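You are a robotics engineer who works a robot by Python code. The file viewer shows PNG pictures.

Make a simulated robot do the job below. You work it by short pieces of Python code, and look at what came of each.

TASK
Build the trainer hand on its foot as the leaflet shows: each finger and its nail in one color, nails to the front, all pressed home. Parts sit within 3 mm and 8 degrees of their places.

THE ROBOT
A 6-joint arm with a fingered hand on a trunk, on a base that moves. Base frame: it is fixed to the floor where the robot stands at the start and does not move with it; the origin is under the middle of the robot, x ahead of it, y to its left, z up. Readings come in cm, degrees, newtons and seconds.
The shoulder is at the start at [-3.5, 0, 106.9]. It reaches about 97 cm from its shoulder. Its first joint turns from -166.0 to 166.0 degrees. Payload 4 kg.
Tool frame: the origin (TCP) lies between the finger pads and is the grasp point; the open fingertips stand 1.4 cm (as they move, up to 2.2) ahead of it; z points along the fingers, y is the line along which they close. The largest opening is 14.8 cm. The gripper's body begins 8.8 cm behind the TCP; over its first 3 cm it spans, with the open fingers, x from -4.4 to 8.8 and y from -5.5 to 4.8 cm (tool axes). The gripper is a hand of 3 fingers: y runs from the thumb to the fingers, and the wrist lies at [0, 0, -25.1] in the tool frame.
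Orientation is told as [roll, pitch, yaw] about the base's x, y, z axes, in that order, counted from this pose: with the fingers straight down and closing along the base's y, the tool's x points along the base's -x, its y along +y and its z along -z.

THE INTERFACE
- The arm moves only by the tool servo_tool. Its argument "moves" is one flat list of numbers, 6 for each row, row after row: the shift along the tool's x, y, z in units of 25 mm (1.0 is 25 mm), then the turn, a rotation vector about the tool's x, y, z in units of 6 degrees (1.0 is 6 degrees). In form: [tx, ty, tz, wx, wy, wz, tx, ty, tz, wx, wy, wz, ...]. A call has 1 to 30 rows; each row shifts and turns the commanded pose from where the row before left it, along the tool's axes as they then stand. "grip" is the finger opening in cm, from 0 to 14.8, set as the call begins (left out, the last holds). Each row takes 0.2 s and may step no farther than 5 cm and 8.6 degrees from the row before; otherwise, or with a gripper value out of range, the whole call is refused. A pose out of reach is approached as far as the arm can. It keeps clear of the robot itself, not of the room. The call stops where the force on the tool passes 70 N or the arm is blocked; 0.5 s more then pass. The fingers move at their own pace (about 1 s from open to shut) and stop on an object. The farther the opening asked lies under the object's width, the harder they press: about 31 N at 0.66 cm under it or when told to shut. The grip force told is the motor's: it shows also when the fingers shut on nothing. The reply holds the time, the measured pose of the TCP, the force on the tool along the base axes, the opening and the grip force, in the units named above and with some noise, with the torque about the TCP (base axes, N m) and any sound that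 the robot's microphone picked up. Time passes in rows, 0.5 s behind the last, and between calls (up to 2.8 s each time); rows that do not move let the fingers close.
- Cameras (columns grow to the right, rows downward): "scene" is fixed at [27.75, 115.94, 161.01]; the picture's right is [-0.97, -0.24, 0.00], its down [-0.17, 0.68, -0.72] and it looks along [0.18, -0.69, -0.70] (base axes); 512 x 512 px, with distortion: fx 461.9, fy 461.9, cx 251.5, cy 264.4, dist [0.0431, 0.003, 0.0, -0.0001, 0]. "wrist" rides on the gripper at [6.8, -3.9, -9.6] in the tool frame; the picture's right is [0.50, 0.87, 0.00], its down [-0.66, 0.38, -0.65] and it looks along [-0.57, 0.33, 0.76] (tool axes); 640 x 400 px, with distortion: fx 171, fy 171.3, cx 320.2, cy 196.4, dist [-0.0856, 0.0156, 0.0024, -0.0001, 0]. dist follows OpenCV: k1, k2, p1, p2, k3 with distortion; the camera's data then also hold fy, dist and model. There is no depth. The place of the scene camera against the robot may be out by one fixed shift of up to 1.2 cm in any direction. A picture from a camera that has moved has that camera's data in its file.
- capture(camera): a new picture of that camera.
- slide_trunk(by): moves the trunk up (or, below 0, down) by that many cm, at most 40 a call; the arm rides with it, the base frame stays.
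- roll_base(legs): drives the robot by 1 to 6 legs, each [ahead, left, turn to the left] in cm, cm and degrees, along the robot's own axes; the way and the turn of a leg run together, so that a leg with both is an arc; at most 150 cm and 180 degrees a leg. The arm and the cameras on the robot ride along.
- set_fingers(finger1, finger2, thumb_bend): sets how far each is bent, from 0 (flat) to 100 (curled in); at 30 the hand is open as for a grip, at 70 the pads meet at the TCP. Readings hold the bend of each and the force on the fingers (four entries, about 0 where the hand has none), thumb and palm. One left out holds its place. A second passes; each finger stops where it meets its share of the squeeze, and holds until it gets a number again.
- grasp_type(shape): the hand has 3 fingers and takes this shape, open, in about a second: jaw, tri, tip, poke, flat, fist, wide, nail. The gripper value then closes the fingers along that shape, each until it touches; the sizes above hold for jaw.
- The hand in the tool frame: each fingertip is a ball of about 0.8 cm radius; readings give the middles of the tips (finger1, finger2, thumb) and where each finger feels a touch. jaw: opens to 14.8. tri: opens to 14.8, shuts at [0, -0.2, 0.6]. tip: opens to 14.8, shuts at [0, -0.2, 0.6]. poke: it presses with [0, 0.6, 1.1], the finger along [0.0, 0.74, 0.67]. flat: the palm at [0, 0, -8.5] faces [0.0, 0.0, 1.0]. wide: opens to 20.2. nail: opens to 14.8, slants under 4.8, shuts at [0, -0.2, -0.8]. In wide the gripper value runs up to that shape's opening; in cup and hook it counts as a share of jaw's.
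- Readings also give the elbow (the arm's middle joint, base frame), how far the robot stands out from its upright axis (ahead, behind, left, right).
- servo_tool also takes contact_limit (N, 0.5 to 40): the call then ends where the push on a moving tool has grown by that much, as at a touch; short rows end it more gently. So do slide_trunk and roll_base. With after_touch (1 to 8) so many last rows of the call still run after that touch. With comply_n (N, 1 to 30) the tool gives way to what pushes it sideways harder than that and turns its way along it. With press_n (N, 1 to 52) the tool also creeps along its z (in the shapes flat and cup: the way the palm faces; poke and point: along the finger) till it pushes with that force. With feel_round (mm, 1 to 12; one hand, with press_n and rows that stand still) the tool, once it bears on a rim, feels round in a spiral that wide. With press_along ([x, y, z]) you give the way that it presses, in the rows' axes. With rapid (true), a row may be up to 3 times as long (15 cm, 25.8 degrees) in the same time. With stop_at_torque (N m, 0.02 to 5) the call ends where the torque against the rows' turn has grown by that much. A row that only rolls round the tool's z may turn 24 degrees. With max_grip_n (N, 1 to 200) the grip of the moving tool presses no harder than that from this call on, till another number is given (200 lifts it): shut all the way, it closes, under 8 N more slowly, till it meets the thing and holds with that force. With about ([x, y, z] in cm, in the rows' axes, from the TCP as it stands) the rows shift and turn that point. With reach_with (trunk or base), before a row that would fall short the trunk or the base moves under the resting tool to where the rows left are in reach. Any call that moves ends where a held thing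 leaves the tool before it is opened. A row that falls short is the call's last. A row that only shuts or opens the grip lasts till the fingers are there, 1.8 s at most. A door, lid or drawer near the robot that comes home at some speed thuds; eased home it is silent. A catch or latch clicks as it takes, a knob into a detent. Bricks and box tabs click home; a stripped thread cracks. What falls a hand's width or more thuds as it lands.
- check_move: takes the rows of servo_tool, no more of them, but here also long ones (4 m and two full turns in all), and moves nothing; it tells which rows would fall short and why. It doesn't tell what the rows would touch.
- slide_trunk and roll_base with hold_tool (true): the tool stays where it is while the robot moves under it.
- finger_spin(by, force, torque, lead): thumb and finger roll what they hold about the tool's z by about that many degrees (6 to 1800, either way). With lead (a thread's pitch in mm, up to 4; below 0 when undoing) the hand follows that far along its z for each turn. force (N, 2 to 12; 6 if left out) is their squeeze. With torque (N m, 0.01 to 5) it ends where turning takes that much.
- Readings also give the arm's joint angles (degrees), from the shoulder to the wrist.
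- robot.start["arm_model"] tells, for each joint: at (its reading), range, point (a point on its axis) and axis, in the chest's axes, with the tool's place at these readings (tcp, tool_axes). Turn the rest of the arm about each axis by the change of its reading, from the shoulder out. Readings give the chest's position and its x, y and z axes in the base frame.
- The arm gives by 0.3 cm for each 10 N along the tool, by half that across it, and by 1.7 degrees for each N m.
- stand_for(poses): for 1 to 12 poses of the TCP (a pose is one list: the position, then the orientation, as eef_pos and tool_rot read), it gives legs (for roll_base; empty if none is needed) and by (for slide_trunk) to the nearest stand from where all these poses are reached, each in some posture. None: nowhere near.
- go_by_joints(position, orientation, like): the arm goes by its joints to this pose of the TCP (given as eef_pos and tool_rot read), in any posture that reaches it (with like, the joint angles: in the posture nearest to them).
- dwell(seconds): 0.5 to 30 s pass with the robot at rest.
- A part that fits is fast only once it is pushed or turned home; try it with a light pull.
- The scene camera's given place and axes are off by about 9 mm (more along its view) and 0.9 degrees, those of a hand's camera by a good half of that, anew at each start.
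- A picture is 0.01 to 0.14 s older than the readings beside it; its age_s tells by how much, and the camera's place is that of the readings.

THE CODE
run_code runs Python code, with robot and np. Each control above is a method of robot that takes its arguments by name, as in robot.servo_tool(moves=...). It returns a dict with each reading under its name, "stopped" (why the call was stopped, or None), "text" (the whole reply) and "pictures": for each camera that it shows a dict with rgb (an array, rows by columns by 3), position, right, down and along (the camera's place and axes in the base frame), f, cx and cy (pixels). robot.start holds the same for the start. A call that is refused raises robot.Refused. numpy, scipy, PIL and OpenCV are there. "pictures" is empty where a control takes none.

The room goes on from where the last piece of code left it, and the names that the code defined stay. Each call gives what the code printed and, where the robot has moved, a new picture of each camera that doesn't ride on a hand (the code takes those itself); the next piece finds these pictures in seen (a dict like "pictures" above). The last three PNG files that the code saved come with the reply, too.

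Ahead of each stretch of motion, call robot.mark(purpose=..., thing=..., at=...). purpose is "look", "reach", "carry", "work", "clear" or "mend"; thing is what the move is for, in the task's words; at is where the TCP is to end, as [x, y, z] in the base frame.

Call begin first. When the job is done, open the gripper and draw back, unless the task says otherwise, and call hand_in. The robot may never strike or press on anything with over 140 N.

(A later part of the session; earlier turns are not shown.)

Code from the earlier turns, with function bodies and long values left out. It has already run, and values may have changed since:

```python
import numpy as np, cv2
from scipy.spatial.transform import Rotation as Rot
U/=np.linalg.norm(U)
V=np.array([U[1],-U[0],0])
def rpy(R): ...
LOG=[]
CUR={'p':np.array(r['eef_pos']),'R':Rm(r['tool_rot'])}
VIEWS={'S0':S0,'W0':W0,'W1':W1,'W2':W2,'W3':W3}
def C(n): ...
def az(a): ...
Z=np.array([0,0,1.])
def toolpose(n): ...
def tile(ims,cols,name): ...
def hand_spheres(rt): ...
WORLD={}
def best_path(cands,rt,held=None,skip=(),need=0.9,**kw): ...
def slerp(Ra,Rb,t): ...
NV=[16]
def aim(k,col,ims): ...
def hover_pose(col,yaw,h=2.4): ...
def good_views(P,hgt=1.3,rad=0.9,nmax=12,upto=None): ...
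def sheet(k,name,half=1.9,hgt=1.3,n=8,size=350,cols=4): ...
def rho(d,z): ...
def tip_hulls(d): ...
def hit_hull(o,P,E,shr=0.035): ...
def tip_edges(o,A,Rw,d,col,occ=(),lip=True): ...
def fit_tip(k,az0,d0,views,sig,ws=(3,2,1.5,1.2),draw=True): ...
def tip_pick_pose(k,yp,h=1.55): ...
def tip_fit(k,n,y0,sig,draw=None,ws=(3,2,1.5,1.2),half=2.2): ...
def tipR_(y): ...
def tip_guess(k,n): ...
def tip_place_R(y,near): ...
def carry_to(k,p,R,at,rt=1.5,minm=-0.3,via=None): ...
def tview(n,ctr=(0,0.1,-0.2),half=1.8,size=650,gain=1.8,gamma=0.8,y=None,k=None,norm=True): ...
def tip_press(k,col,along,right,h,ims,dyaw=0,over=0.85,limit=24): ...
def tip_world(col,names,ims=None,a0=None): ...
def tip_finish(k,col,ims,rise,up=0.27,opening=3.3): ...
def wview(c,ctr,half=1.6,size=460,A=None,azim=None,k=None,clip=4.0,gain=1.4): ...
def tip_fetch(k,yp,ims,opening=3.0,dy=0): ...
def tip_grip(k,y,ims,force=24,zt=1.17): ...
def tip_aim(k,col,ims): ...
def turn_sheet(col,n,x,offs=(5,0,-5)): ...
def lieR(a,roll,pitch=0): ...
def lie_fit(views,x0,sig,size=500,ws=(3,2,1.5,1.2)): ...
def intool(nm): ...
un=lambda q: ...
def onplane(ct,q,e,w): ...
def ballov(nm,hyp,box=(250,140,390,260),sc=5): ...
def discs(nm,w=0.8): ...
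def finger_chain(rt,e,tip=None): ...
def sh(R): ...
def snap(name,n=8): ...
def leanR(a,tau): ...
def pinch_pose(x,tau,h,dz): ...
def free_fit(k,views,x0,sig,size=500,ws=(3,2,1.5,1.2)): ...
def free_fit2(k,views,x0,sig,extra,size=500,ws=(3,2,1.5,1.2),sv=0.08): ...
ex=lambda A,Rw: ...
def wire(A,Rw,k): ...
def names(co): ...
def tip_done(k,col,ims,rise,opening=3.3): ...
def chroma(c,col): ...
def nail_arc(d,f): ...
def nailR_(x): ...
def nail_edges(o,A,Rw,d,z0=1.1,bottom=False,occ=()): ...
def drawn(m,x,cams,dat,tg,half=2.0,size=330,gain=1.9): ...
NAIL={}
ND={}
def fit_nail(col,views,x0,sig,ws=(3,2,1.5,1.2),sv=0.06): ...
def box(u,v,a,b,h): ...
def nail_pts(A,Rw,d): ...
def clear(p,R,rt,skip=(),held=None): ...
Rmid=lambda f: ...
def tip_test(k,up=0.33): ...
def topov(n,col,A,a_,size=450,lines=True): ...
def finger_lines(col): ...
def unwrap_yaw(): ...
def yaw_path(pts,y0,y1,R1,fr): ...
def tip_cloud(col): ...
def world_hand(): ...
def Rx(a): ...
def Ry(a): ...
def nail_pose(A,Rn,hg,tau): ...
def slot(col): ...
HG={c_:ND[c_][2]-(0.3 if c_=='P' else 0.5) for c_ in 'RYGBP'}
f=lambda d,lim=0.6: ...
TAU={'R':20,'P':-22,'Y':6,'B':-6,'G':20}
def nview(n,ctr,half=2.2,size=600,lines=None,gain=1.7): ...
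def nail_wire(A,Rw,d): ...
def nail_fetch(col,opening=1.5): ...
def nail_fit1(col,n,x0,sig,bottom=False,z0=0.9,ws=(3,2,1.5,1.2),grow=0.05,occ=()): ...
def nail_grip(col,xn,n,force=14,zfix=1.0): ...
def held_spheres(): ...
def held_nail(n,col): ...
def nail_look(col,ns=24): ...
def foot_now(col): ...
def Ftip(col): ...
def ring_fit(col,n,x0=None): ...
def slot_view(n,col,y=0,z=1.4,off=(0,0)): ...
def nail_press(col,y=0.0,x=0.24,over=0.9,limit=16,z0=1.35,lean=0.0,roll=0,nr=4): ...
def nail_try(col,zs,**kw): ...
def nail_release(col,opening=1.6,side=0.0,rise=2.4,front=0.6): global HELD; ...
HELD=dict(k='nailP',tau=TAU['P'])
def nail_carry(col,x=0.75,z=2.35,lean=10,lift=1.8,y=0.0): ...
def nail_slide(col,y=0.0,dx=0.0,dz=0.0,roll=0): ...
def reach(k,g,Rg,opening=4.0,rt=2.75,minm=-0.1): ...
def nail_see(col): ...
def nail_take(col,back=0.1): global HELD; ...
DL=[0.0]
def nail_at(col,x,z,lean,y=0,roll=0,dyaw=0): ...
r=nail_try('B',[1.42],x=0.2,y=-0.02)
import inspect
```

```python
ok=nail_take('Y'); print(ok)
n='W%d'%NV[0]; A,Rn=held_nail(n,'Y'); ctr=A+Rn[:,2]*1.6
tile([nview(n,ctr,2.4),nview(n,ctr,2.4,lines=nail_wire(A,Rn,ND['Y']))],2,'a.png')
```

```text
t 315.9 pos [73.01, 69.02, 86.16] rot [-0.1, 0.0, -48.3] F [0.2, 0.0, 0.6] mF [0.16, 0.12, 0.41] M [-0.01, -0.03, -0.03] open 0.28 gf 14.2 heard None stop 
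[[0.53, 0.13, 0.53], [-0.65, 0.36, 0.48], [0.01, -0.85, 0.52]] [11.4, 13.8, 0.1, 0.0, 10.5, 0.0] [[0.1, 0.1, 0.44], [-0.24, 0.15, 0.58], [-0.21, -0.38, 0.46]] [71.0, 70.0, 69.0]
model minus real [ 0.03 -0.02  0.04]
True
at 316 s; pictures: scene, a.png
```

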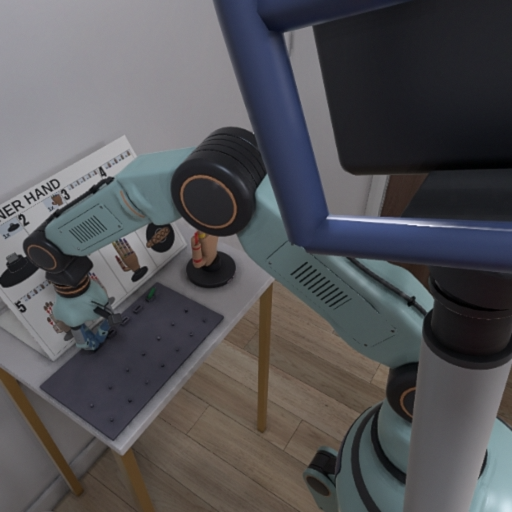

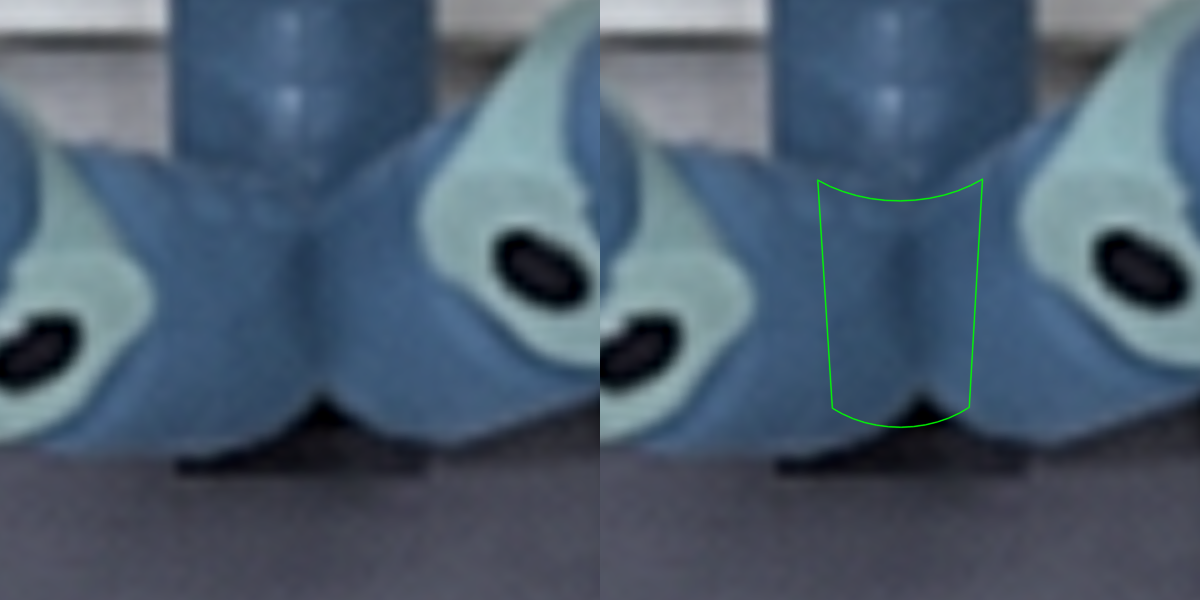

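```python
r=nail_carry('Y',y=0.0); n=nail_look('Y',12); tile(slot_view(n,'Y',0,2.35),2,'b.png')
```

```text
path rows 15 margin 0.12 {'fingY': 0.55}
t 319.3 pos [56.35, 44.57, 107.96] rot [4.9, -8.4, -37.6] F [0.6, -0.3, -1.0] mF None M [0.01, 0.01, 0.05] open 0.33 gf 13.6 heard None stop 
[[0.59, 0.31, 0.49], [-0.65, 0.36, 0.48], [0.01, -0.85, 0.52]] [11.9, 14.1, 0.0, 0.1, 9.7, 0.1] [[0.12, 0.2, 0.49], [-0.31, 0.08, 0.52], [-0.19, -0.26, 0.49]]
nail foot in tip frame [ 0.73 -0.01  2.35]
at 319 s; pictures: scene, a.png, b.png
```

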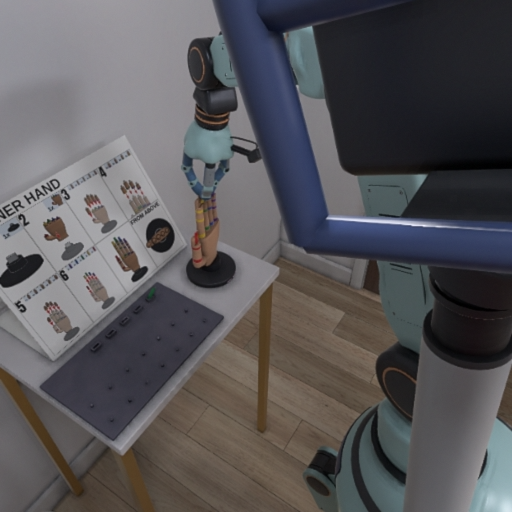

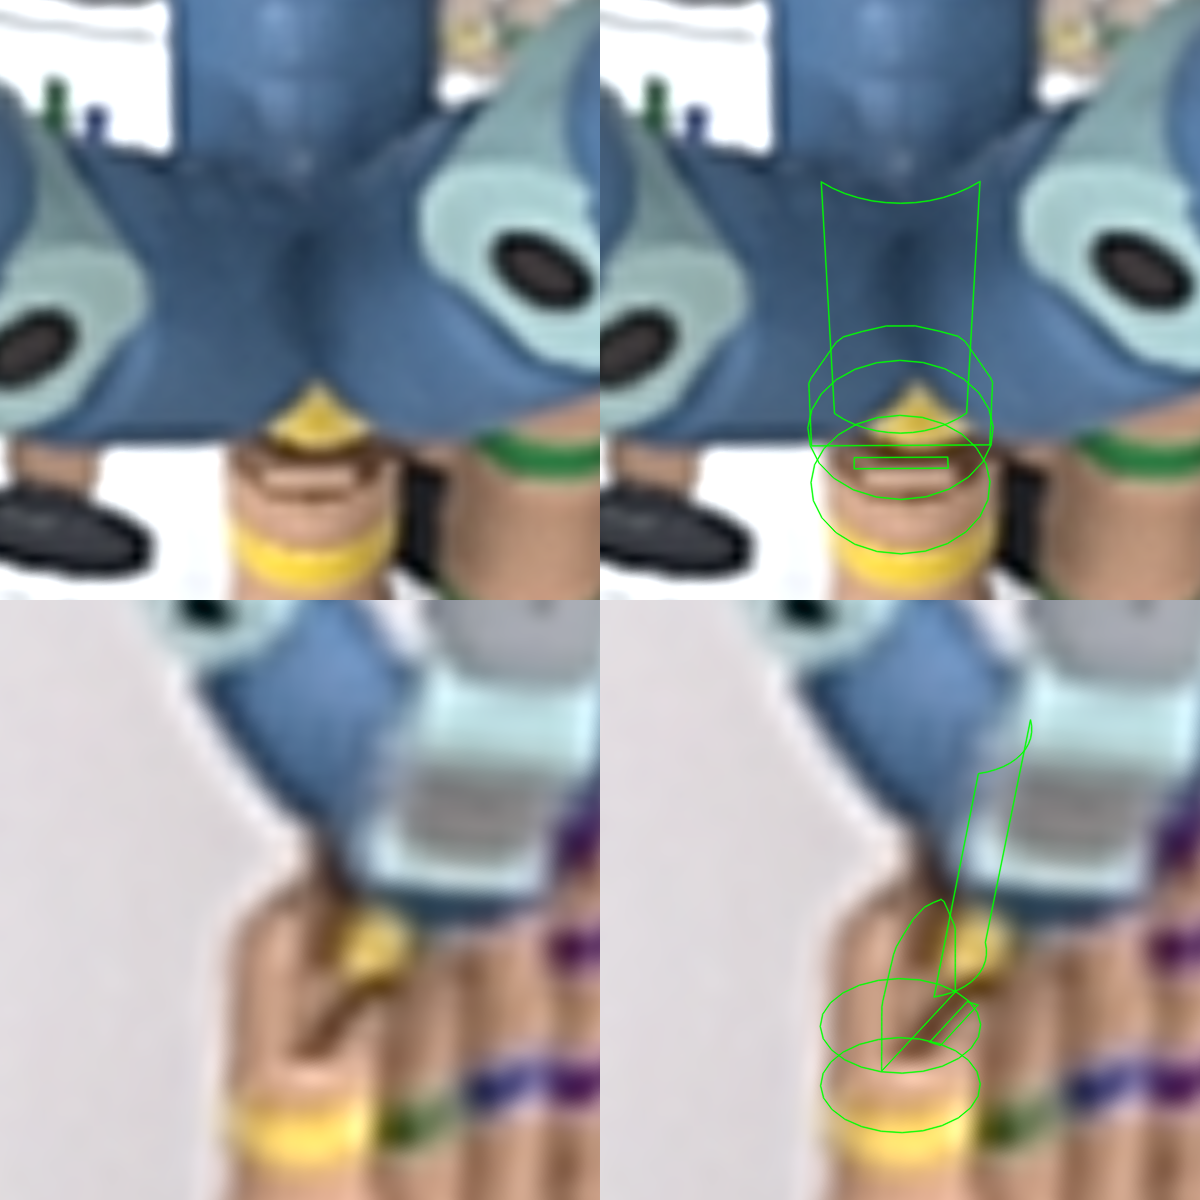

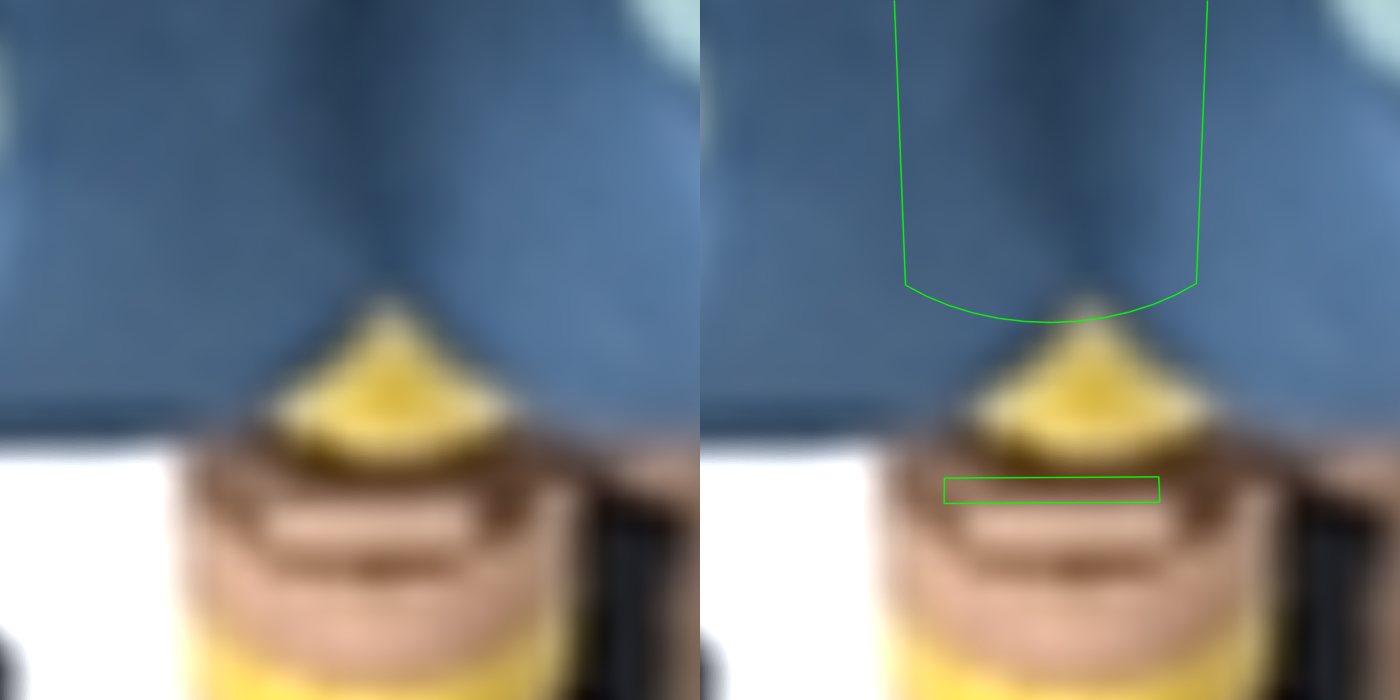

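```python
DL[0]=2.5
r=nail_slide('Y',y=-0.03,dx=0.08); n=nail_look('Y',12); tile(slot_view(n,'Y',0,1.45),2,'b.png')
```

```text
clearance {'fingY': 0.35}
t 320.9 pos [57.27, 44.48, 107.33] rot [1.9, -3.4, -37.1] F [0.5, -0.1, 2.9] mF None M [0.03, 0.02, -0.03] open 0.38 gf 13.6 heard None stop 
[[0.59, 0.31, 0.49], [-0.65, 0.36, 0.48], [0.0, -0.82, 0.45]] [12.8, 15.2, 0.0, 0.1, 10.1, 0.1] [[0.12, 0.26, 0.47], [-0.3, 0.13, 0.53], [-0.22, -0.32, 0.5]]
foot [ 0.11 -0.02  1.53] force (front,right,up) [-0.51  0.04  2.9 ]
nail foot in tip frame [ 0.12 -0.02  1.47]
at 321 s; pictures: scene, a.png, b.png
```

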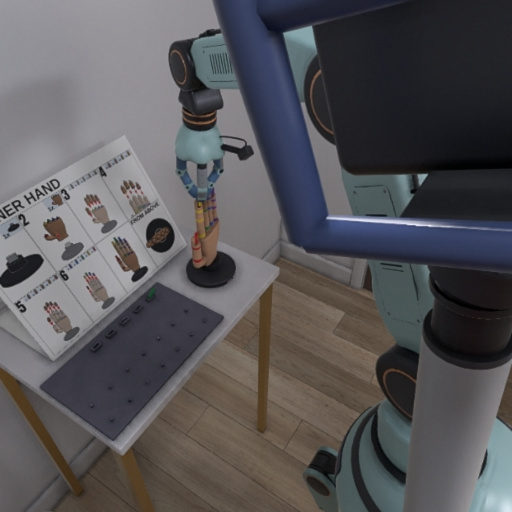

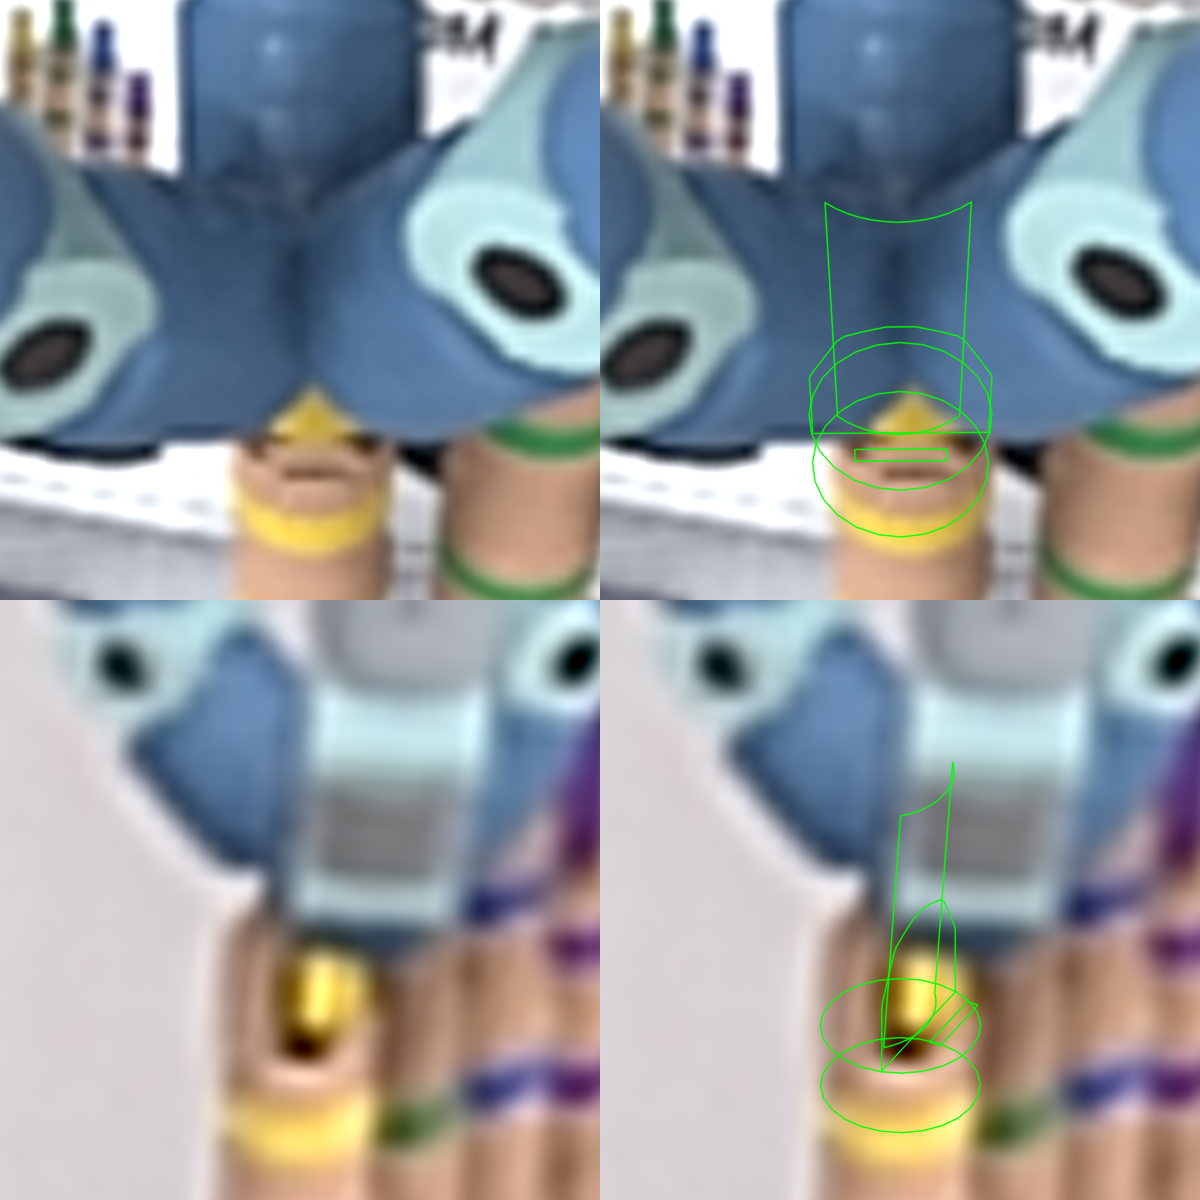

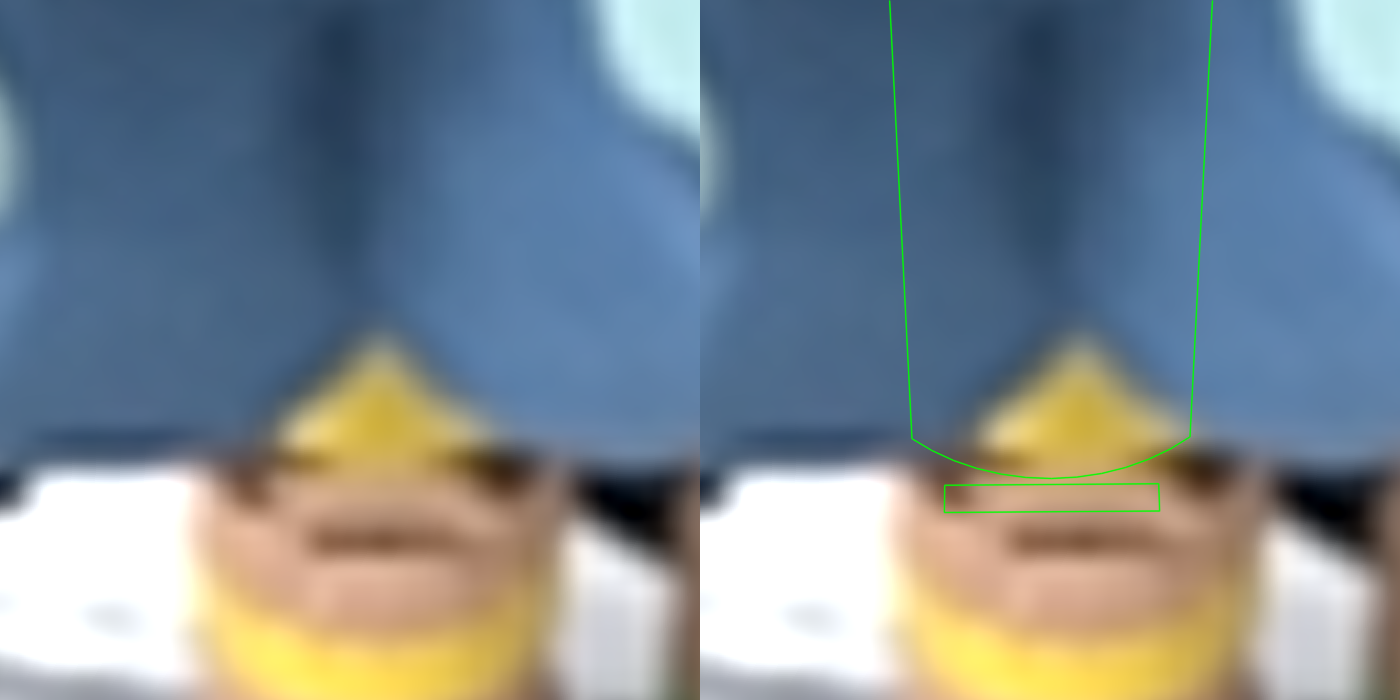

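```python
r=nail_press('Y',y=-0.03,x=0.3,over=0.85)
```

```text
t 322.0 pos [57.32, 44.41, 106.78] rot [1.2, -2.2, -37.2] F [-0.2, 0.8, 11.6] mF None M [-0.01, -0.02, 0.0] open 0.39 gf 14.2 heard snap stop 
[[0.59, 0.31, 0.49], [-0.65, 0.36, 0.48], [0.04, -0.8, 0.38]] [14.1, 17.0, 0.0, 0.0, 11.1, 0.0] [[0.14, 0.18, 0.46], [-0.32, 0.11, 0.49], [-0.21, -0.3, 0.42]]
foot [0.13 0.04 0.97] force (front,right,up) [ 0.3  -0.77 11.6 ]
at 322 s; pictures: scene
```

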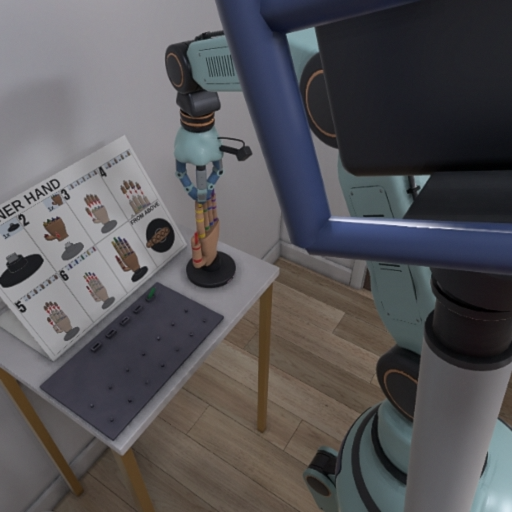

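```python
r=nail_try('Y',[0.9,1.2,1.29],x=0.3,y=-0.03)
```

```text
t 323.5 pos [57.31, 44.45, 106.97] rot [1.1, -2.1, -37.2] F [0.3, 0.0, -2.9] mF [0.47, -0.13, -3.65] M [-0.01, -0.03, -0.04] open 0.37 gf 13.6 heard None stop 
foot [0.15 0.01 1.16] [-0.48  0.07 -3.65] [12.1, 14.8, 0.0, 0.0, 9.2, 0.0]
at 323 s; pictures: scene
```

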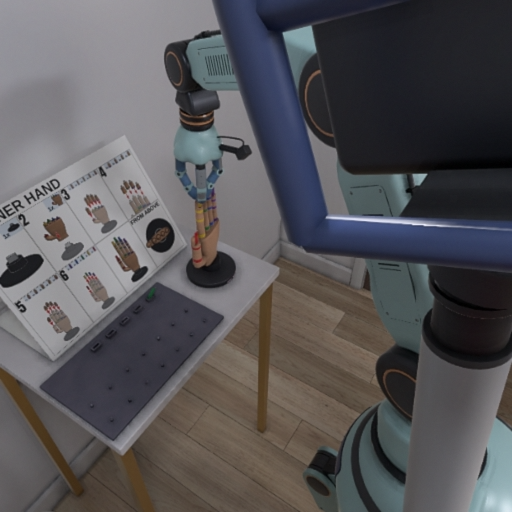

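```python
n=nail_release('Y',opening=1.2,side=0,rise=3.0,front=1.0); DL[0]=0
```

```text
clearance {'fingY': 0.2, 'nailY': 0.26}
t 325.4 pos [56.37, 44.45, 110.07] rot [1.1, -2.2, -37.2] F [-0.5, 0.5, 0.2] mF None M [0.0, 0.04, -0.01] open 1.17 gf 0.0 heard None stop 
[[1.31, 0.7, 0.6], [-1.16, 0.66, 0.57], [0.02, -1.35, 0.55]] [0.0, 0.1, 0.0, 0.0, 0.2, 0.0]
at 325 s; pictures: scene, a.png
```

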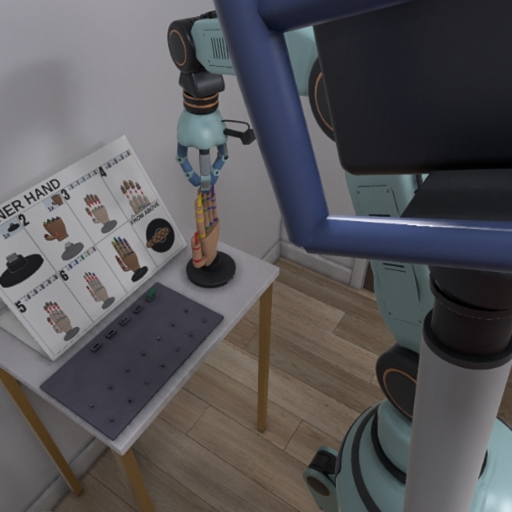

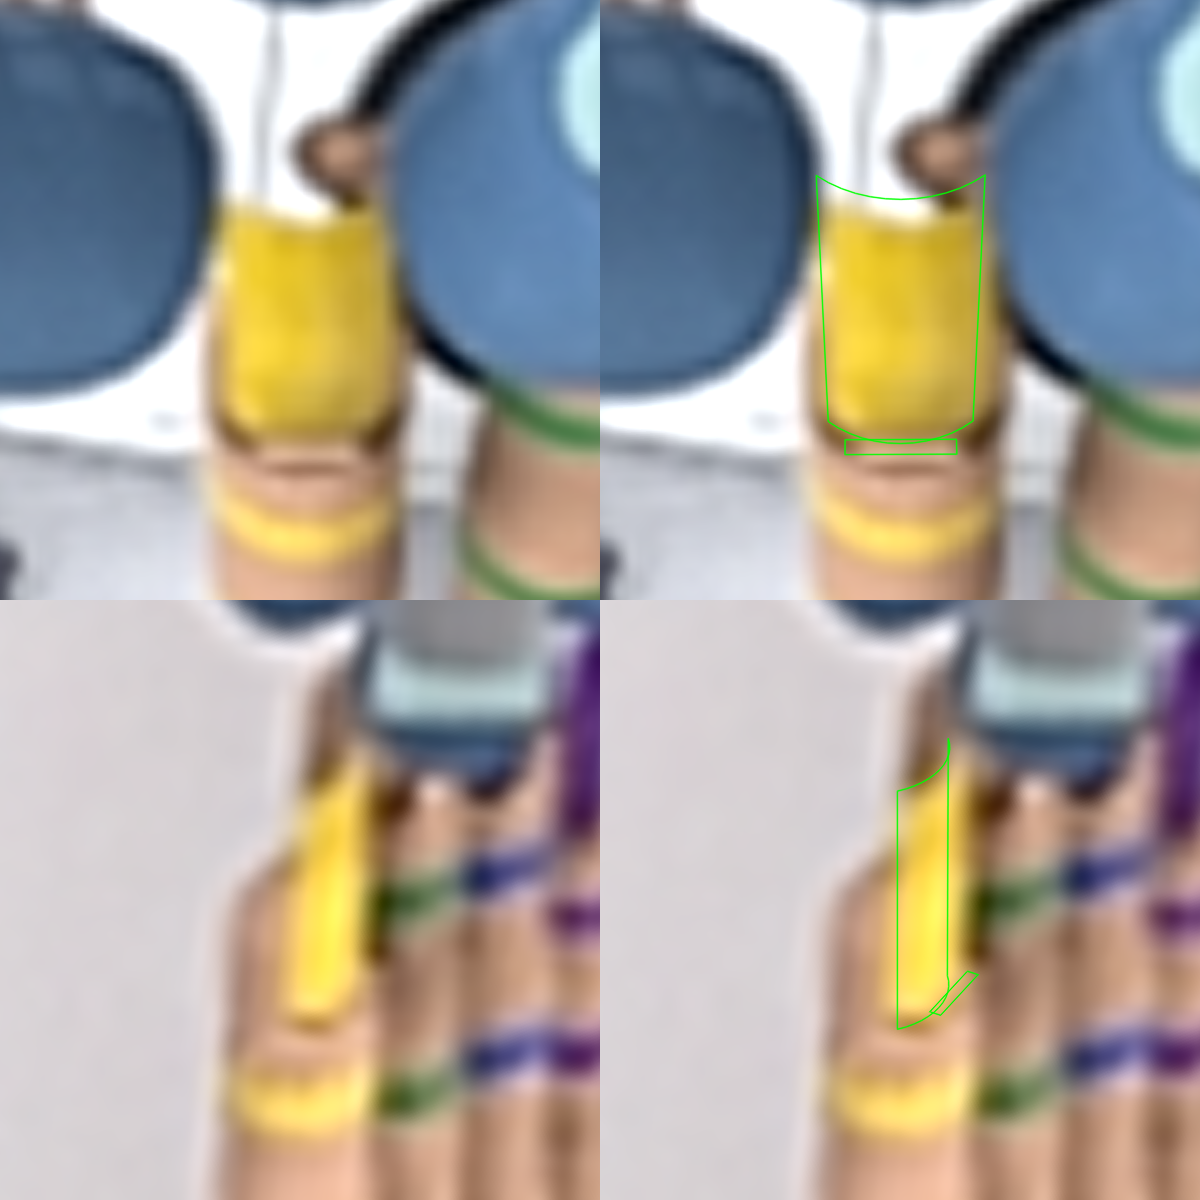

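```python
x=NAIL['G'].copy(); Rn=nailR_(x)
for tau in (0,4,6,8,10,12,15,20):
    g,Rg=nail_pose(x[:3],Rn,HG['G'],tau); c=clear(g,Rg,0.8+1.5/2.08)
    S=hand_spheres(0.8+1.5/2.08); P=g+sh(Rg)+S[:,:3]@Rg.T
    o={k:round(float(v),2) for k,v in c.items() if v<1.5}
    kk=min((k for k in c if k in WORLD and k not in('nailG','holdG')),key=lambda k:c[k]); W_=np.array([[*A,h,rr] for A,h,rr in WORLD[kk]])
    dr=np.hypot(P[:,None,0]-W_[:,0],P[:,None,1]-W_[:,1])-W_[:,4]; dz=np.maximum(P[:,None,2]-(W_[:,2]+W_[:,3]),W_[:,2]-P[:,None,2])
    D=(np.where((dr>0)&(dz>0),np.hypot(dr,dz),np.maximum(dr,dz))-S[:,3:4]); i,j=np.unravel_index(D.argmin(),D.shape)
    HELD=dict(k='nailG',tau=tau); p,R=nail_at('G',0.24,1.35,0); c2=clear(p,R,0.8,skip=('nailG',)); c3=clear(p,R,0.8+1.2/2.08,skip=('nailG',)); HELD=None
    print(tau,o,kk,np.round(S[i],1),'\n    place',{k:round(float(v),2) for k,v in c2.items() if v<1.0},{k:round(float(v),2) for k,v in c3.items() if v<1.0})
```

```text
0 {'nailG': 0.42, 'fingR': -1.15, 'fingY': 0.52, 'palm': 0.16, 'holdG': 0.89, 'nailR': 0.1, 'mat': 1.01} fingR [  1.8  -3.1 -12.5   1.5] 
    place {'fingG': 0.12, 'nailB': 0.42, 'nailY': 0.37} {'fingG': 0.19, 'nailB': 0.4, 'nailY': 0.2}
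4 {'nailG': 0.42, 'fingR': -0.49, 'fingY': 1.13, 'palm': 0.77, 'holdG': 0.97, 'nailR': 0.3, 'mat': 1.09} fingR [ -0.   -3.6 -12.5   1.5] 
    place {'fingG': 0.12, 'nailB': 0.44, 'nailY': 0.35} {'fingG': 0.19, 'nailB': 0.43, 'nailY': 0.15}
6 {'nailG': 0.42, 'fingR': -0.36, 'fingY': 1.45, 'palm': 1.11, 'holdG': 1.01, 'nailR': 0.55, 'mat': 1.13} fingR [ -0.   -3.6 -12.5   1.5] 
    place {'fingG': 0.12, 'nailB': 0.45, 'nailY': 0.32} {'fingG': 0.19, 'nailB': 0.45, 'nailY': 0.13}
8 {'nailG': 0.42, 'fingR': -0.17, 'palm': 1.45, 'holdG': 1.05, 'nailR': 0.88, 'mat': 1.17} fingR [ -0.   -3.6 -12.5   1.5] 
    place {'fingG': 0.12, 'nailB': 0.46, 'nailY': 0.3} {'fingG': 0.19, 'nailB': 0.48, 'nailY': 0.12}
10 {'nailG': 0.42, 'fingR': 0.07, 'holdG': 1.09, 'nailR': 1.08, 'mat': 1.22} fingR [ -0.   -3.6 -12.5   1.5] 
    place {'fingG': 0.12, 'nailB': 0.47, 'nailY': 0.27} {'fingG': 0.19, 'nailB': 0.5, 'nailY': 0.1}
12 {'nailG': 0.42, 'fingR': 0.35, 'holdG': 1.09, 'nailR': 1.28, 'mat': 1.26} fingR [ -0.   -3.6 -12.5   1.5] 
    place {'fingG': 0.12, 'nailB': 0.49, 'nailY': 0.25} {'fingG': 0.19, 'nailB': 0.53, 'nailY': 0.09}
15 {'nailG': 0.42, 'fingR': 0.84, 'holdG': 1.09, 'mat': 1.32} fingR [ -0.   -3.6 -12.5   1.5] 
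    place {'fingG': 0.12, 'nailB': 0.51, 'nailY': 0.22} {'fingG': 0.19, 'nailB': 0.56, 'nailY': 0.08}
20 {'nailG': 0.42, 'holdG': 1.09, 'mat': 1.44} fingR [ -0.   -3.6 -12.5   1.5] 
    place {'fingG': 0.12, 'nailB': 0.55, 'nailY': 0.17} {'fingG': 0.19, 'nailB': 0.63, 'nailY': 0.06}
at 325 s; pictures: none, as the robot has not moved
```

```python
x=NAIL['G'].copy(); Rn=nailR_(x); W_=nail_wire(x[:3],Rn,ND['G']); ctr=x[:3]+Rn[:,2]*1.5
print(NV, list(VIEWS)[-14:])
names=[k for k in VIEWS if k[0]=='W']
best=sorted(names[-45:],key=lambda k:np.linalg.norm(C(k)['position']-ctr))[:3]; print(best,[round(float(np.linalg.norm(C(k)['position']-ctr)),1) for k in best])
sn=[k for k in VIEWS if k.startswith('SW')][-1]
tile([nview(best[0],ctr,2.6,450,gain=1.8),nview(best[0],ctr,2.6,450,gain=1.8,lines=W_),nview(sn,ctr,2.6,450,gain=1.5),nview(sn,ctr,2.6,450,gain=1.5,lines=W_),nview(n,ctr,2.6,450,gain=1.8),nview(n,ctr,2.6,450,gain=1.8,lines=W_)],2,'a.png')
print('axis u,v',np.round(np.degrees(np.arcsin([Rn[:,2]@U,Rn[:,2]@V])),1),'normal',np.round([Rn[:,0]@U,Rn[:,0]@V,Rn[2,0]],2))
for dl in (0,-4,-7,-10):
  for tau in (6,8,10,12):
    Rn2=Rn@Ry(dl); top=x[:3]+Rn[:,2]*HG['G']; g,Rg=nail_pose(top-Rn2[:,2]*HG['G'],Rn2,HG['G'],tau); c=clear(g,Rg,0.8+1.5/2.08)
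    print(dl,tau,'tool lean u,v',np.round(np.degrees(np.arcsin([-Rg[:,2]@U,-Rg[:,2]@V])),1),{k:round(float(v),2) for k,v in c.items() if v<1.5})
```

```text
[129] ['W122', 'SW122', 'W123', 'SW123', 'W124', 'SW124', 'W125', 'W126', 'W127', 'SW127', 'W128', 'SW128', 'W129', 'SW129']
['W87', 'W85', 'W86'] [10.8, 10.8, 10.9]
axis u,v [-28.7 -10.2] normal [ 0.14 -0.98 -0.12]
0 6 tool lean u,v [-22.7  -9.7] {'nailG': 0.42, 'fingR': -0.36, 'fingY': 1.45, 'palm': 1.11, 'holdG': 1.01, 'nailR': 0.55, 'mat': 1.13}
0 8 tool lean u,v [-20.8  -9.6] {'nailG': 0.42, 'fingR': -0.17, 'palm': 1.45, 'holdG': 1.05, 'nailR': 0.88, 'mat': 1.17}
0 10 tool lean u,v [-18.8  -9.4] {'nailG': 0.42, 'fingR': 0.07, 'holdG': 1.09, 'nailR': 1.08, 'mat': 1.22}
0 12 tool lean u,v [-16.8  -9.2] {'nailG': 0.42, 'fingR': 0.35, 'holdG': 1.09, 'nailR': 1.28, 'mat': 1.26}
-4 6 tool lean u,v [-23.3  -5.8] {'nailG': 0.42, 'fingR': 0.09, 'palm': 1.38, 'holdG': 1.02, 'nailR': 0.96, 'mat': 1.2}
-4 8 tool lean u,v [-21.3  -5.6] {'nailG': 0.42, 'fingR': 0.43, 'holdG': 1.02, 'nailR': 1.22, 'mat': 1.24}
-4 10 tool lean u,v [-19.3  -5.5] {'nailG': 0.42, 'fingR': 0.71, 'holdG': 1.02, 'mat': 1.29}
-4 12 tool lean u,v [-17.3  -5.3] {'nailG': 0.42, 'fingR': 0.94, 'holdG': 1.02, 'mat': 1.33}
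-7 6 tool lean u,v [-23.6  -2.8] {'nailG': 0.41, 'fingR': 0.45, 'holdG': 0.97, 'nailR': 1.43, 'mat': 1.25}
-7 8 tool lean u,v [-21.6  -2.7] {'nailG': 0.41, 'fingR': 0.74, 'holdG': 0.97, 'mat': 1.3}
-7 10 tool lean u,v [-19.6  -2.5] {'nailG': 0.41, 'fingR': 1.05, 'holdG': 0.97, 'mat': 1.34}
-7 12 tool lean u,v [-17.6  -2.4] {'nailG': 0.41, 'fingR': 1.38, 'holdG': 0.97, 'mat': 1.38}
-10 6 tool lean u,v [-23.8   0.2] {'nailG': 0.41, 'fingR': 0.93, 'holdG': 0.91, 'mat': 1.31}
-10 8 tool lean u,v [-21.8   0.3] {'nailG': 0.41, 'fingR': 1.17, 'holdG': 0.91, 'mat': 1.35}
-10 10 tool lean u,v [-19.8   0.4] {'nailG': 0.41, 'fingR': 1.43, 'holdG': 0.91, 'mat': 1.39}
-10 12 tool lean u,v [-17.8   0.5] {'nailG': 0.41, 'holdG': 0.91, 'mat': 1.43}
at 325 s; pictures: a.png
```

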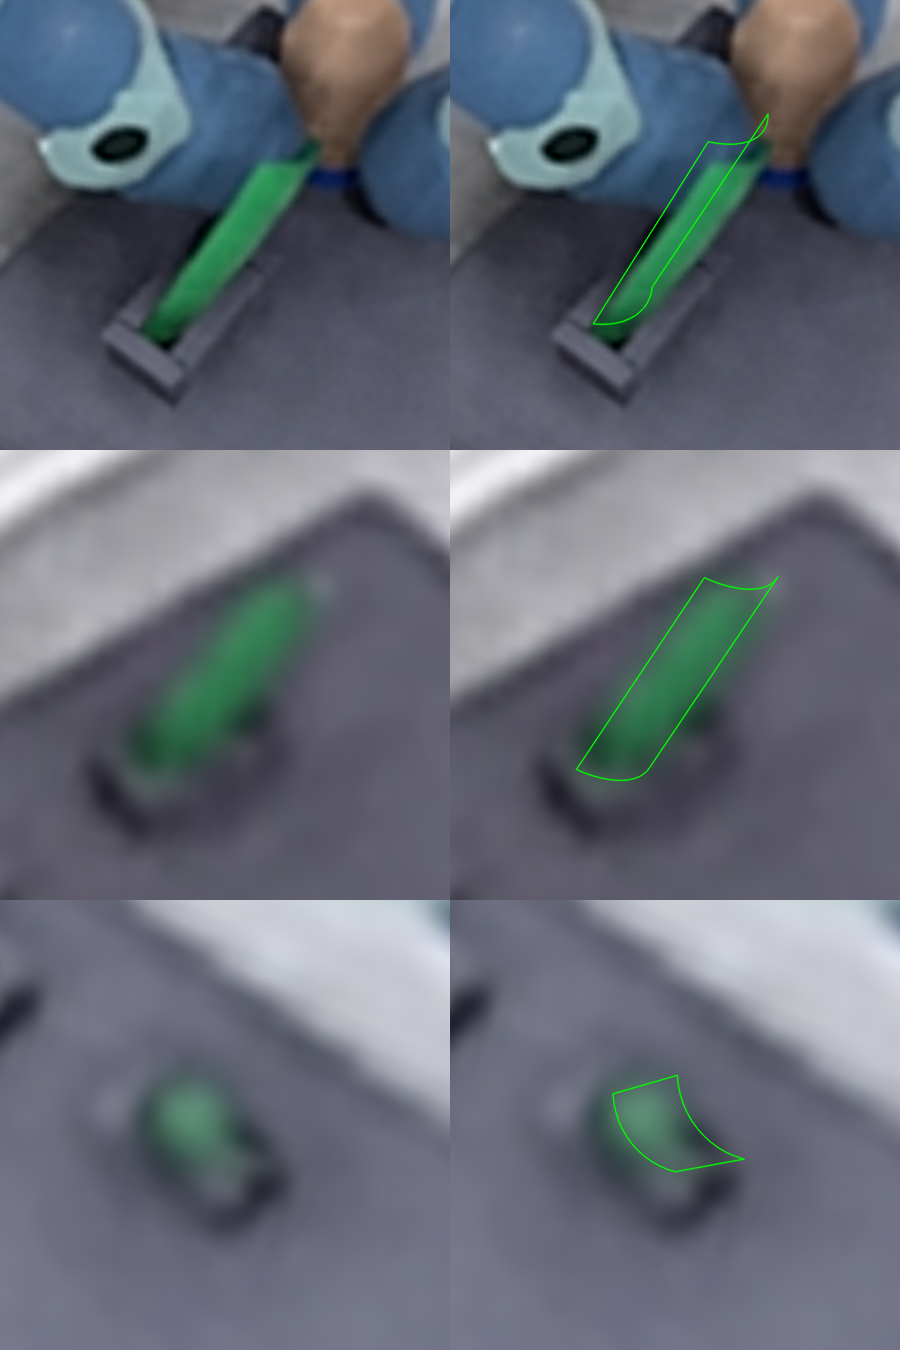

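```python
am=robot.start['arm_model']; print(am)
r=LOG[-1]; print({k:r[k] for k in r if k not in('text','pictures')})
sc=VIEWS['SW129']; p,R=toolpose('W129')
ctr=p-R[:,2]*20
tile([nview('SW129',ctr,22,1000,gain=1.3)],1,'a.png')
```

```text
{'at': [-79.39, -5.17, 0.0, 114.73, -10.38, 68.9, -6.98], 'range': [[-164.0, 164.0], [-84.0, 118.0], [0.0, 0.0], [2.0, 147.0], [-164.0, 164.0], [-115.0, 115.0], [-172.0, 172.0]], 'point': [[3.0, 0.0, -16.75], [3.0, 0.0, 0.0], [2.81, -0.99, 11.19], [3.08, 0.41, 37.63], [5.23, 11.9, 37.51], [9.31, 33.67, 29.64], [10.51, 33.67, 22.75]], 'axis': [[0.0, 0.0, -1.0], [-0.9829, 0.1841, 0.0], [0.0, 0.0, 0.0], [-0.9829, 0.1841, 0.0], [0.1735, 0.9262, -0.3348], [-0.9779, 0.1218, -0.1698], [0.1711, 0.0005, -0.9852]], 'slides': [False, False, False, False, False, False, False], 'tcp': [13.6, 33.68, 4.95], 'tool_axes': [[-0.9852, 0.0003, -0.1711], [0.0002, 1.0, 0.0006], [0.1711, 0.0005, -0.9852]]}
{'stopped': None, 'clock': 325.4, 'eef_pos': [56.37, 44.45, 110.07], 'tool_rot': [1.1, -2.2, -37.2], 'contact_force': [-0.5, 0.5, 0.2], 'ft_torque': [0.0, 0.04, -0.01], 'opening': 1.17, 'grasp_force': 0.0, 'shape': 'jaw', 'bend': [67.0, 67.0, 67.0], 'finger forces': [0.0, 0.1, 0.0, 0.0, 0.2, 0.0], 'fingertips': [[1.31, 0.7, 0.6], [-1.16, 0.66, 0.57], [0.02, -1.35, 0.55]], 'joint angles': [20.2, 12.9, 0.0, 82.2, 4.7, 73.6, -92.6], 'elbow': [28.72, 66.39, 140.09], "joints allow a turn about the tool's z of": [260.0, -80.0], 'trunk travel left (down, up)': [-22.1, 9.6], 'robot x, y, heading': [17.5, 74.34, -18.8], 'stands out': [52.7, 30.4, 33.5, 26.0], 'chest position': [10.68, 76.76, 107.43], 'chest axes': [[0.9335, -0.3155, -0.1706], [0.3202, 0.9474, 0.0], [0.1616, -0.0546, 0.9853]]}
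at 325 s; pictures: a.png
```

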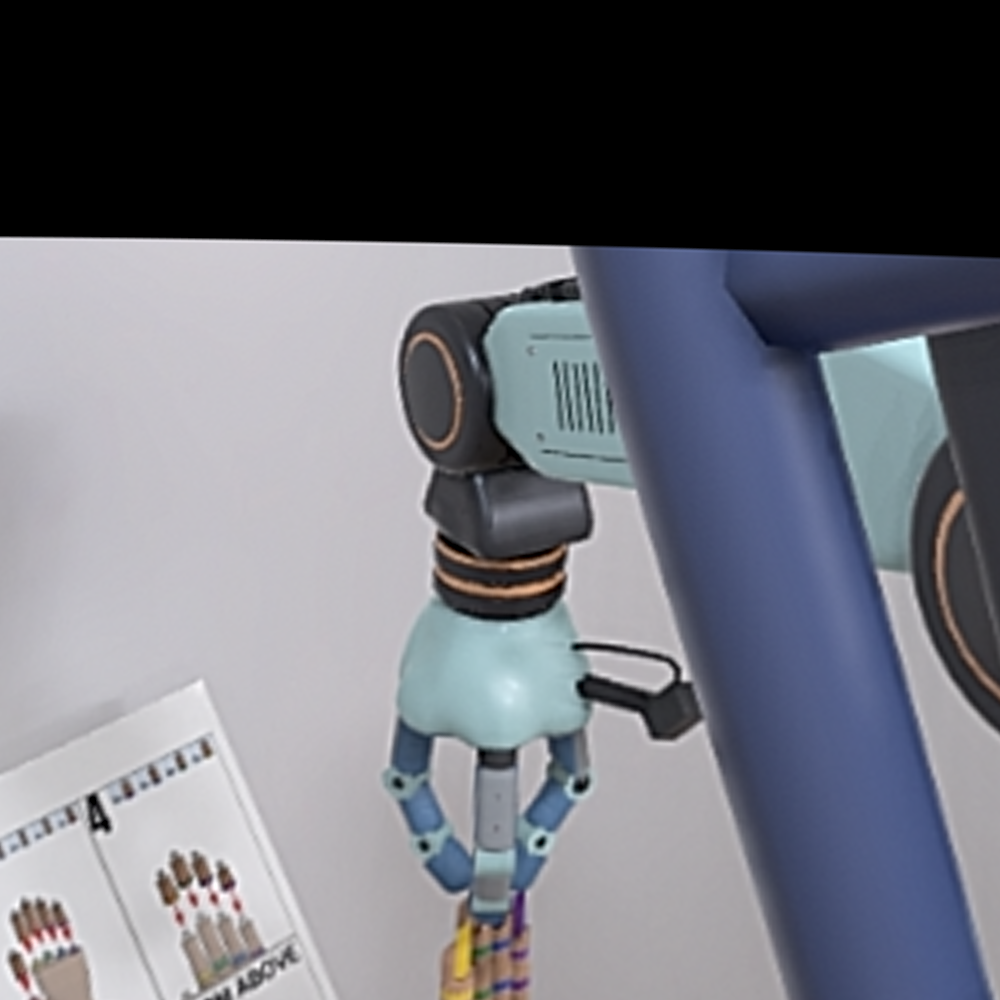

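```python
from scipy.optimize import least_squares
def fk_arm(q,r):
    Cx=np.array(r['chest axes']).T; c0=np.array(r['chest position'])
    Rr=np.eye(3); t_=np.zeros(3); pts=[]
    for i in range(7):
        a=np.array(am['axis'][i]); p_=np.array(am['point'][i]); pts.append(c0+Cx@(Rr@p_+t_))
        if np.linalg.norm(a)<0.5: continue
        Q=Rot.from_rotvec(a/np.linalg.norm(a)*(q[i]-am['at'][i]),degrees=True).as_matrix(); t_=t_+Rr@(p_-Q@p_); Rr=Rr@Q
    return c0+Cx@(Rr@np.array(am['tcp'])+t_),Cx@Rr@np.array(am['tool_axes']).T,np.array(pts)
rr_=LOG[-1]; q0_=np.array(rr_['joint angles']); a,b,pts=fk_arm(q0_,rr_); print(a,rr_['eef_pos'],pts[3],rr_['elbow'])
def ik_arm(p,R,q=None):
    q=q0_ if q is None else q
    def res(v):
        a,b,_=fk_arm(v,rr_); return np.r_[a-p,Rot.from_matrix(b.T@R).as_rotvec()*30,(v[2])*1.0]
    return least_squares(res,q).x
def arm_clear(p,R,q=None):
    q=ik_arm(p,R,q); _,_,pts=fk_arm(q,rr_); S=[[*(p-R[:,2]*z),r_] for z,r_ in((14.5,3.4),(16,3.1),(17.5,3.3),(19,3.9),(21,3.9),(23,3.9),(25.1,4.8))]
    for t in np.linspace(0,1,12): S.append([*(pts[5]*(1-t)+pts[4]*t),4.6])
    S=np.array(S); out={}
    for k,cs in WORLD.items():
        W_=np.array([[*A,h,rr] for A,h,rr in cs]); P=S[:,:3]
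        dr=np.hypot(P[:,None,0]-W_[:,0],P[:,None,1]-W_[:,1])-W_[:,4]; dz=np.maximum(P[:,None,2]-(W_[:,2]+W_[:,3]),W_[:,2]-P[:,None,2])
        D=np.where((dr>0)&(dz>0),np.hypot(dr,dz),np.maximum(dr,dz))-S[:,3:4]
        if D.min()<4: out[k]=(round(float(D.min()),2),int(D.min(1).argmin()))
    return out,q
x=NAIL['G'].copy(); Rn=nailR_(x); top=x[:3]+Rn[:,2]*HG['G']
for dl in (-7,-10):
  for tau in (6,8,10,12,15,20):
    Rn2=Rn@Ry(dl); g,Rg=nail_pose(top-Rn2[:,2]*HG['G'],Rn2,HG['G'],tau); o,q=arm_clear(g,Rg); print(dl,tau,o,np.round(q))
```

```text
[ 56.23249168  44.45037136 110.20549228] [56.37, 44.45, 110.07] [ 28.47800062  66.34320866 140.106499  ] [28.72, 66.39, 140.09]
-7 6 {'fingR': (1.87, 0), 'fingY': (0.35, 6), 'fingG': (-0.18, 6), 'fingB': (1.4, 6), 'fingP': (3.98, 6), 'palm': (3.23, 0), 'nailR': (2.6, 0), 'nailP': (3.44, 6), 'nailB': (1.13, 6), 'nailY': (-0.13, 8)} [ 15.  39.   0.  84.  32.  56. -90.]
-7 8 {'fingR': (2.17, 0), 'fingY': (0.77, 6), 'fingG': (0.5, 6), 'fingB': (2.2, 6), 'palm': (3.65, 0), 'nailR': (2.79, 0), 'nailB': (1.88, 6), 'nailY': (0.31, 8)} [ 14.  38.   0.  84.  30.  55. -88.]
-7 10 {'fingR': (2.49, 0), 'fingY': (1.26, 6), 'fingG': (1.22, 6), 'fingB': (3.03, 6), 'nailR': (3.02, 0), 'nailB': (2.67, 6), 'nailY': (0.83, 8)} [ 13.  38.  -0.  84.  28.  54. -86.]
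-7 12 {'fingR': (2.84, 0), 'fingY': (1.82, 6), 'fingG': (1.98, 6), 'fingB': (3.86, 6), 'nailR': (3.28, 0), 'nailB': (3.48, 6), 'nailY': (1.42, 6)} [ 13.  37.   0.  85.  25.  53. -84.]
-7 15 {'fingR': (3.38, 0), 'fingY': (2.74, 6), 'fingG': (3.15, 6), 'nailR': (3.73, 0), 'nailY': (2.28, 6)} [ 11.  36.  -0.  85.  22.  51. -80.]
-7 20 {'nailY': (3.96, 6)} [  9.  36.  -0.  86.  15.  50. -74.]
-10 6 {'fingR': (2.54, 0), 'fingY': (1.37, 8), 'fingG': (0.77, 6), 'fingB': (2.07, 6), 'palm': (3.71, 0), 'nailR': (3.33, 0), 'nailP': (3.99, 6), 'nailB': (1.92, 8), 'nailY': (0.71, 9)} [ 15.  40.  -0.  80.  30.  60. -88.]
-10 8 {'fingR': (2.8, 0), 'fingY': (1.76, 6), 'fingG': (1.36, 6), 'fingB': (2.81, 6), 'nailR': (3.5, 0), 'nailB': (2.64, 6), 'nailY': (1.18, 9)} [ 14.  40.   0.  81.  28.  59. -86.]
-10 10 {'fingR': (3.09, 0), 'fingY': (2.19, 6), 'fingG': (2.0, 6), 'fingB': (3.57, 6), 'nailR': (3.7, 0), 'nailB': (3.35, 6), 'nailY': (1.66, 8)} [ 13.  39.   0.  81.  26.  58. -84.]
-10 12 {'fingR': (3.41, 0), 'fingY': (2.67, 6), 'fingG': (2.67, 6), 'nailR': (3.94, 0), 'nailY': (2.17, 8)} [ 12.  39.  -0.  81.  23.  57. -82.]
-10 15 {'fingR': (3.92, 0), 'fingY': (3.47, 4), 'fingG': (3.75, 6), 'nailY': (3.04, 8)} [ 11.  38.   0.  82.  20.  56. -79.]
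-10 20 {} [  9.  37.   0.  82.  14.  54. -74.]
at 325 s; pictures: none, as the robot has not moved
```

```python
x=NAIL['G'].copy(); Rn=nailR_(x); top=x[:3]+Rn[:,2]*HG['G']; TAU['G']=11
RnG=Rn@Ry(-10); g,Rg=nail_pose(top-RnG[:,2]*HG['G'],RnG,HG['G'],TAU['G']); print(g,rpy(Rg),'normal az',np.degrees(np.arctan2(RnG[1,0],RnG[0,0])))
def arm_path(ps):
    m={}; q=None
    for p,R in ps:
        o,q=arm_clear(p,R,q)
        for k,v in o.items(): m[k]=min(m.get(k,99),v[0])
    return m
p0,Rc=CUR['p'].copy(),CUR['R'].copy(); res_=[]
for du in(11,14):
  for fr in(0,3):
    for h,e in((6,2),(5,1)):
        w=[(p0+U*du*0.6+az(161)*fr+Z*(-0.5),slerp(Rc,Rg,0.1)),(p0+U*du+az(161)*(fr-2)+Z*(-9),slerp(Rc,Rg,0.25)),(g+Z*h+U*e,slerp(Rc,Rg,0.7)),(g-Rg[:,2]*1.0+Z*1.0,Rg),(g,Rg)]
        print(du,fr,h,e,end=' '); ps,m=best_path([w],0.8+1.5/2.08,vmax=3.5,blend=1.4,need=1.3); a_=arm_path(ps); print('    arm',min(a_.values()),a_); res_.append((m,ps))
```

```text
[66.95369065 52.6593204  85.97333204] [ 15.60503698  10.65325355 -51.04899068] normal az 157.7512388158728
11 0 6 2 path rows 11 margin 0.08 {'nailG': 0.37}
    arm 1.91 {'fingR': 3.25, 'fingY': 2.42, 'fingG': 2.33, 'nailR': 3.82, 'nailY': 1.91, 'fingB': 3.96, 'nailB': 3.72}
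11 0 5 1 path rows 11 margin 0.09 {'nailG': 0.38}
    arm 1.91 {'fingR': 3.25, 'fingY': 2.42, 'fingG': 2.33, 'nailR': 3.82, 'nailY': 1.91, 'fingB': 3.96, 'nailB': 3.72}
11 3 6 2 path rows 12 margin 0.08 {'nailG': 0.37}
    arm 1.91 {'fingR': 3.25, 'fingY': 2.42, 'fingG': 2.33, 'nailR': 3.82, 'nailY': 1.91, 'fingB': 3.96, 'nailB': 3.72}
11 3 5 1 path rows 12 margin 0.08 {'nailG': 0.37}
    arm 1.91 {'fingR': 3.25, 'fingY': 2.42, 'fingG': 2.33, 'nailR': 3.82, 'nailY': 1.91, 'fingB': 3.96, 'nailB': 3.72}
14 0 6 2 path rows 12 margin 0.08 {'nailG': 0.37}
    arm 1.91 {'fingR': 3.25, 'fingY': 2.42, 'fingG': 2.33, 'nailR': 3.82, 'nailY': 1.91, 'fingB': 3.96, 'nailB': 3.72}
14 0 5 1 path rows 12 margin 0.08 {'nailG': 0.37}
    arm 1.91 {'fingR': 3.25, 'fingY': 2.42, 'fingG': 2.33, 'nailR': 3.82, 'nailY': 1.91, 'fingB': 3.96, 'nailB': 3.72}
14 3 6 2 path rows 12 margin 0.09 {'nailG': 0.38}
    arm 1.91 {'fingR': 3.25, 'fingY': 2.42, 'fingG': 2.33, 'nailR': 3.82, 'nailY': 1.91, 'fingB': 3.96, 'nailB': 3.72}
14 3 5 1 path rows 12 margin 0.09 {'nailG': 0.38}
    arm 1.91 {'fingR': 3.25, 'fingY': 2.42, 'fingG': 2.33, 'nailR': 3.82, 'nailY': 1.91, 'fingB': 3.96, 'nailB': 3.72}
at 325 s; pictures: none, as the robot has not moved
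```

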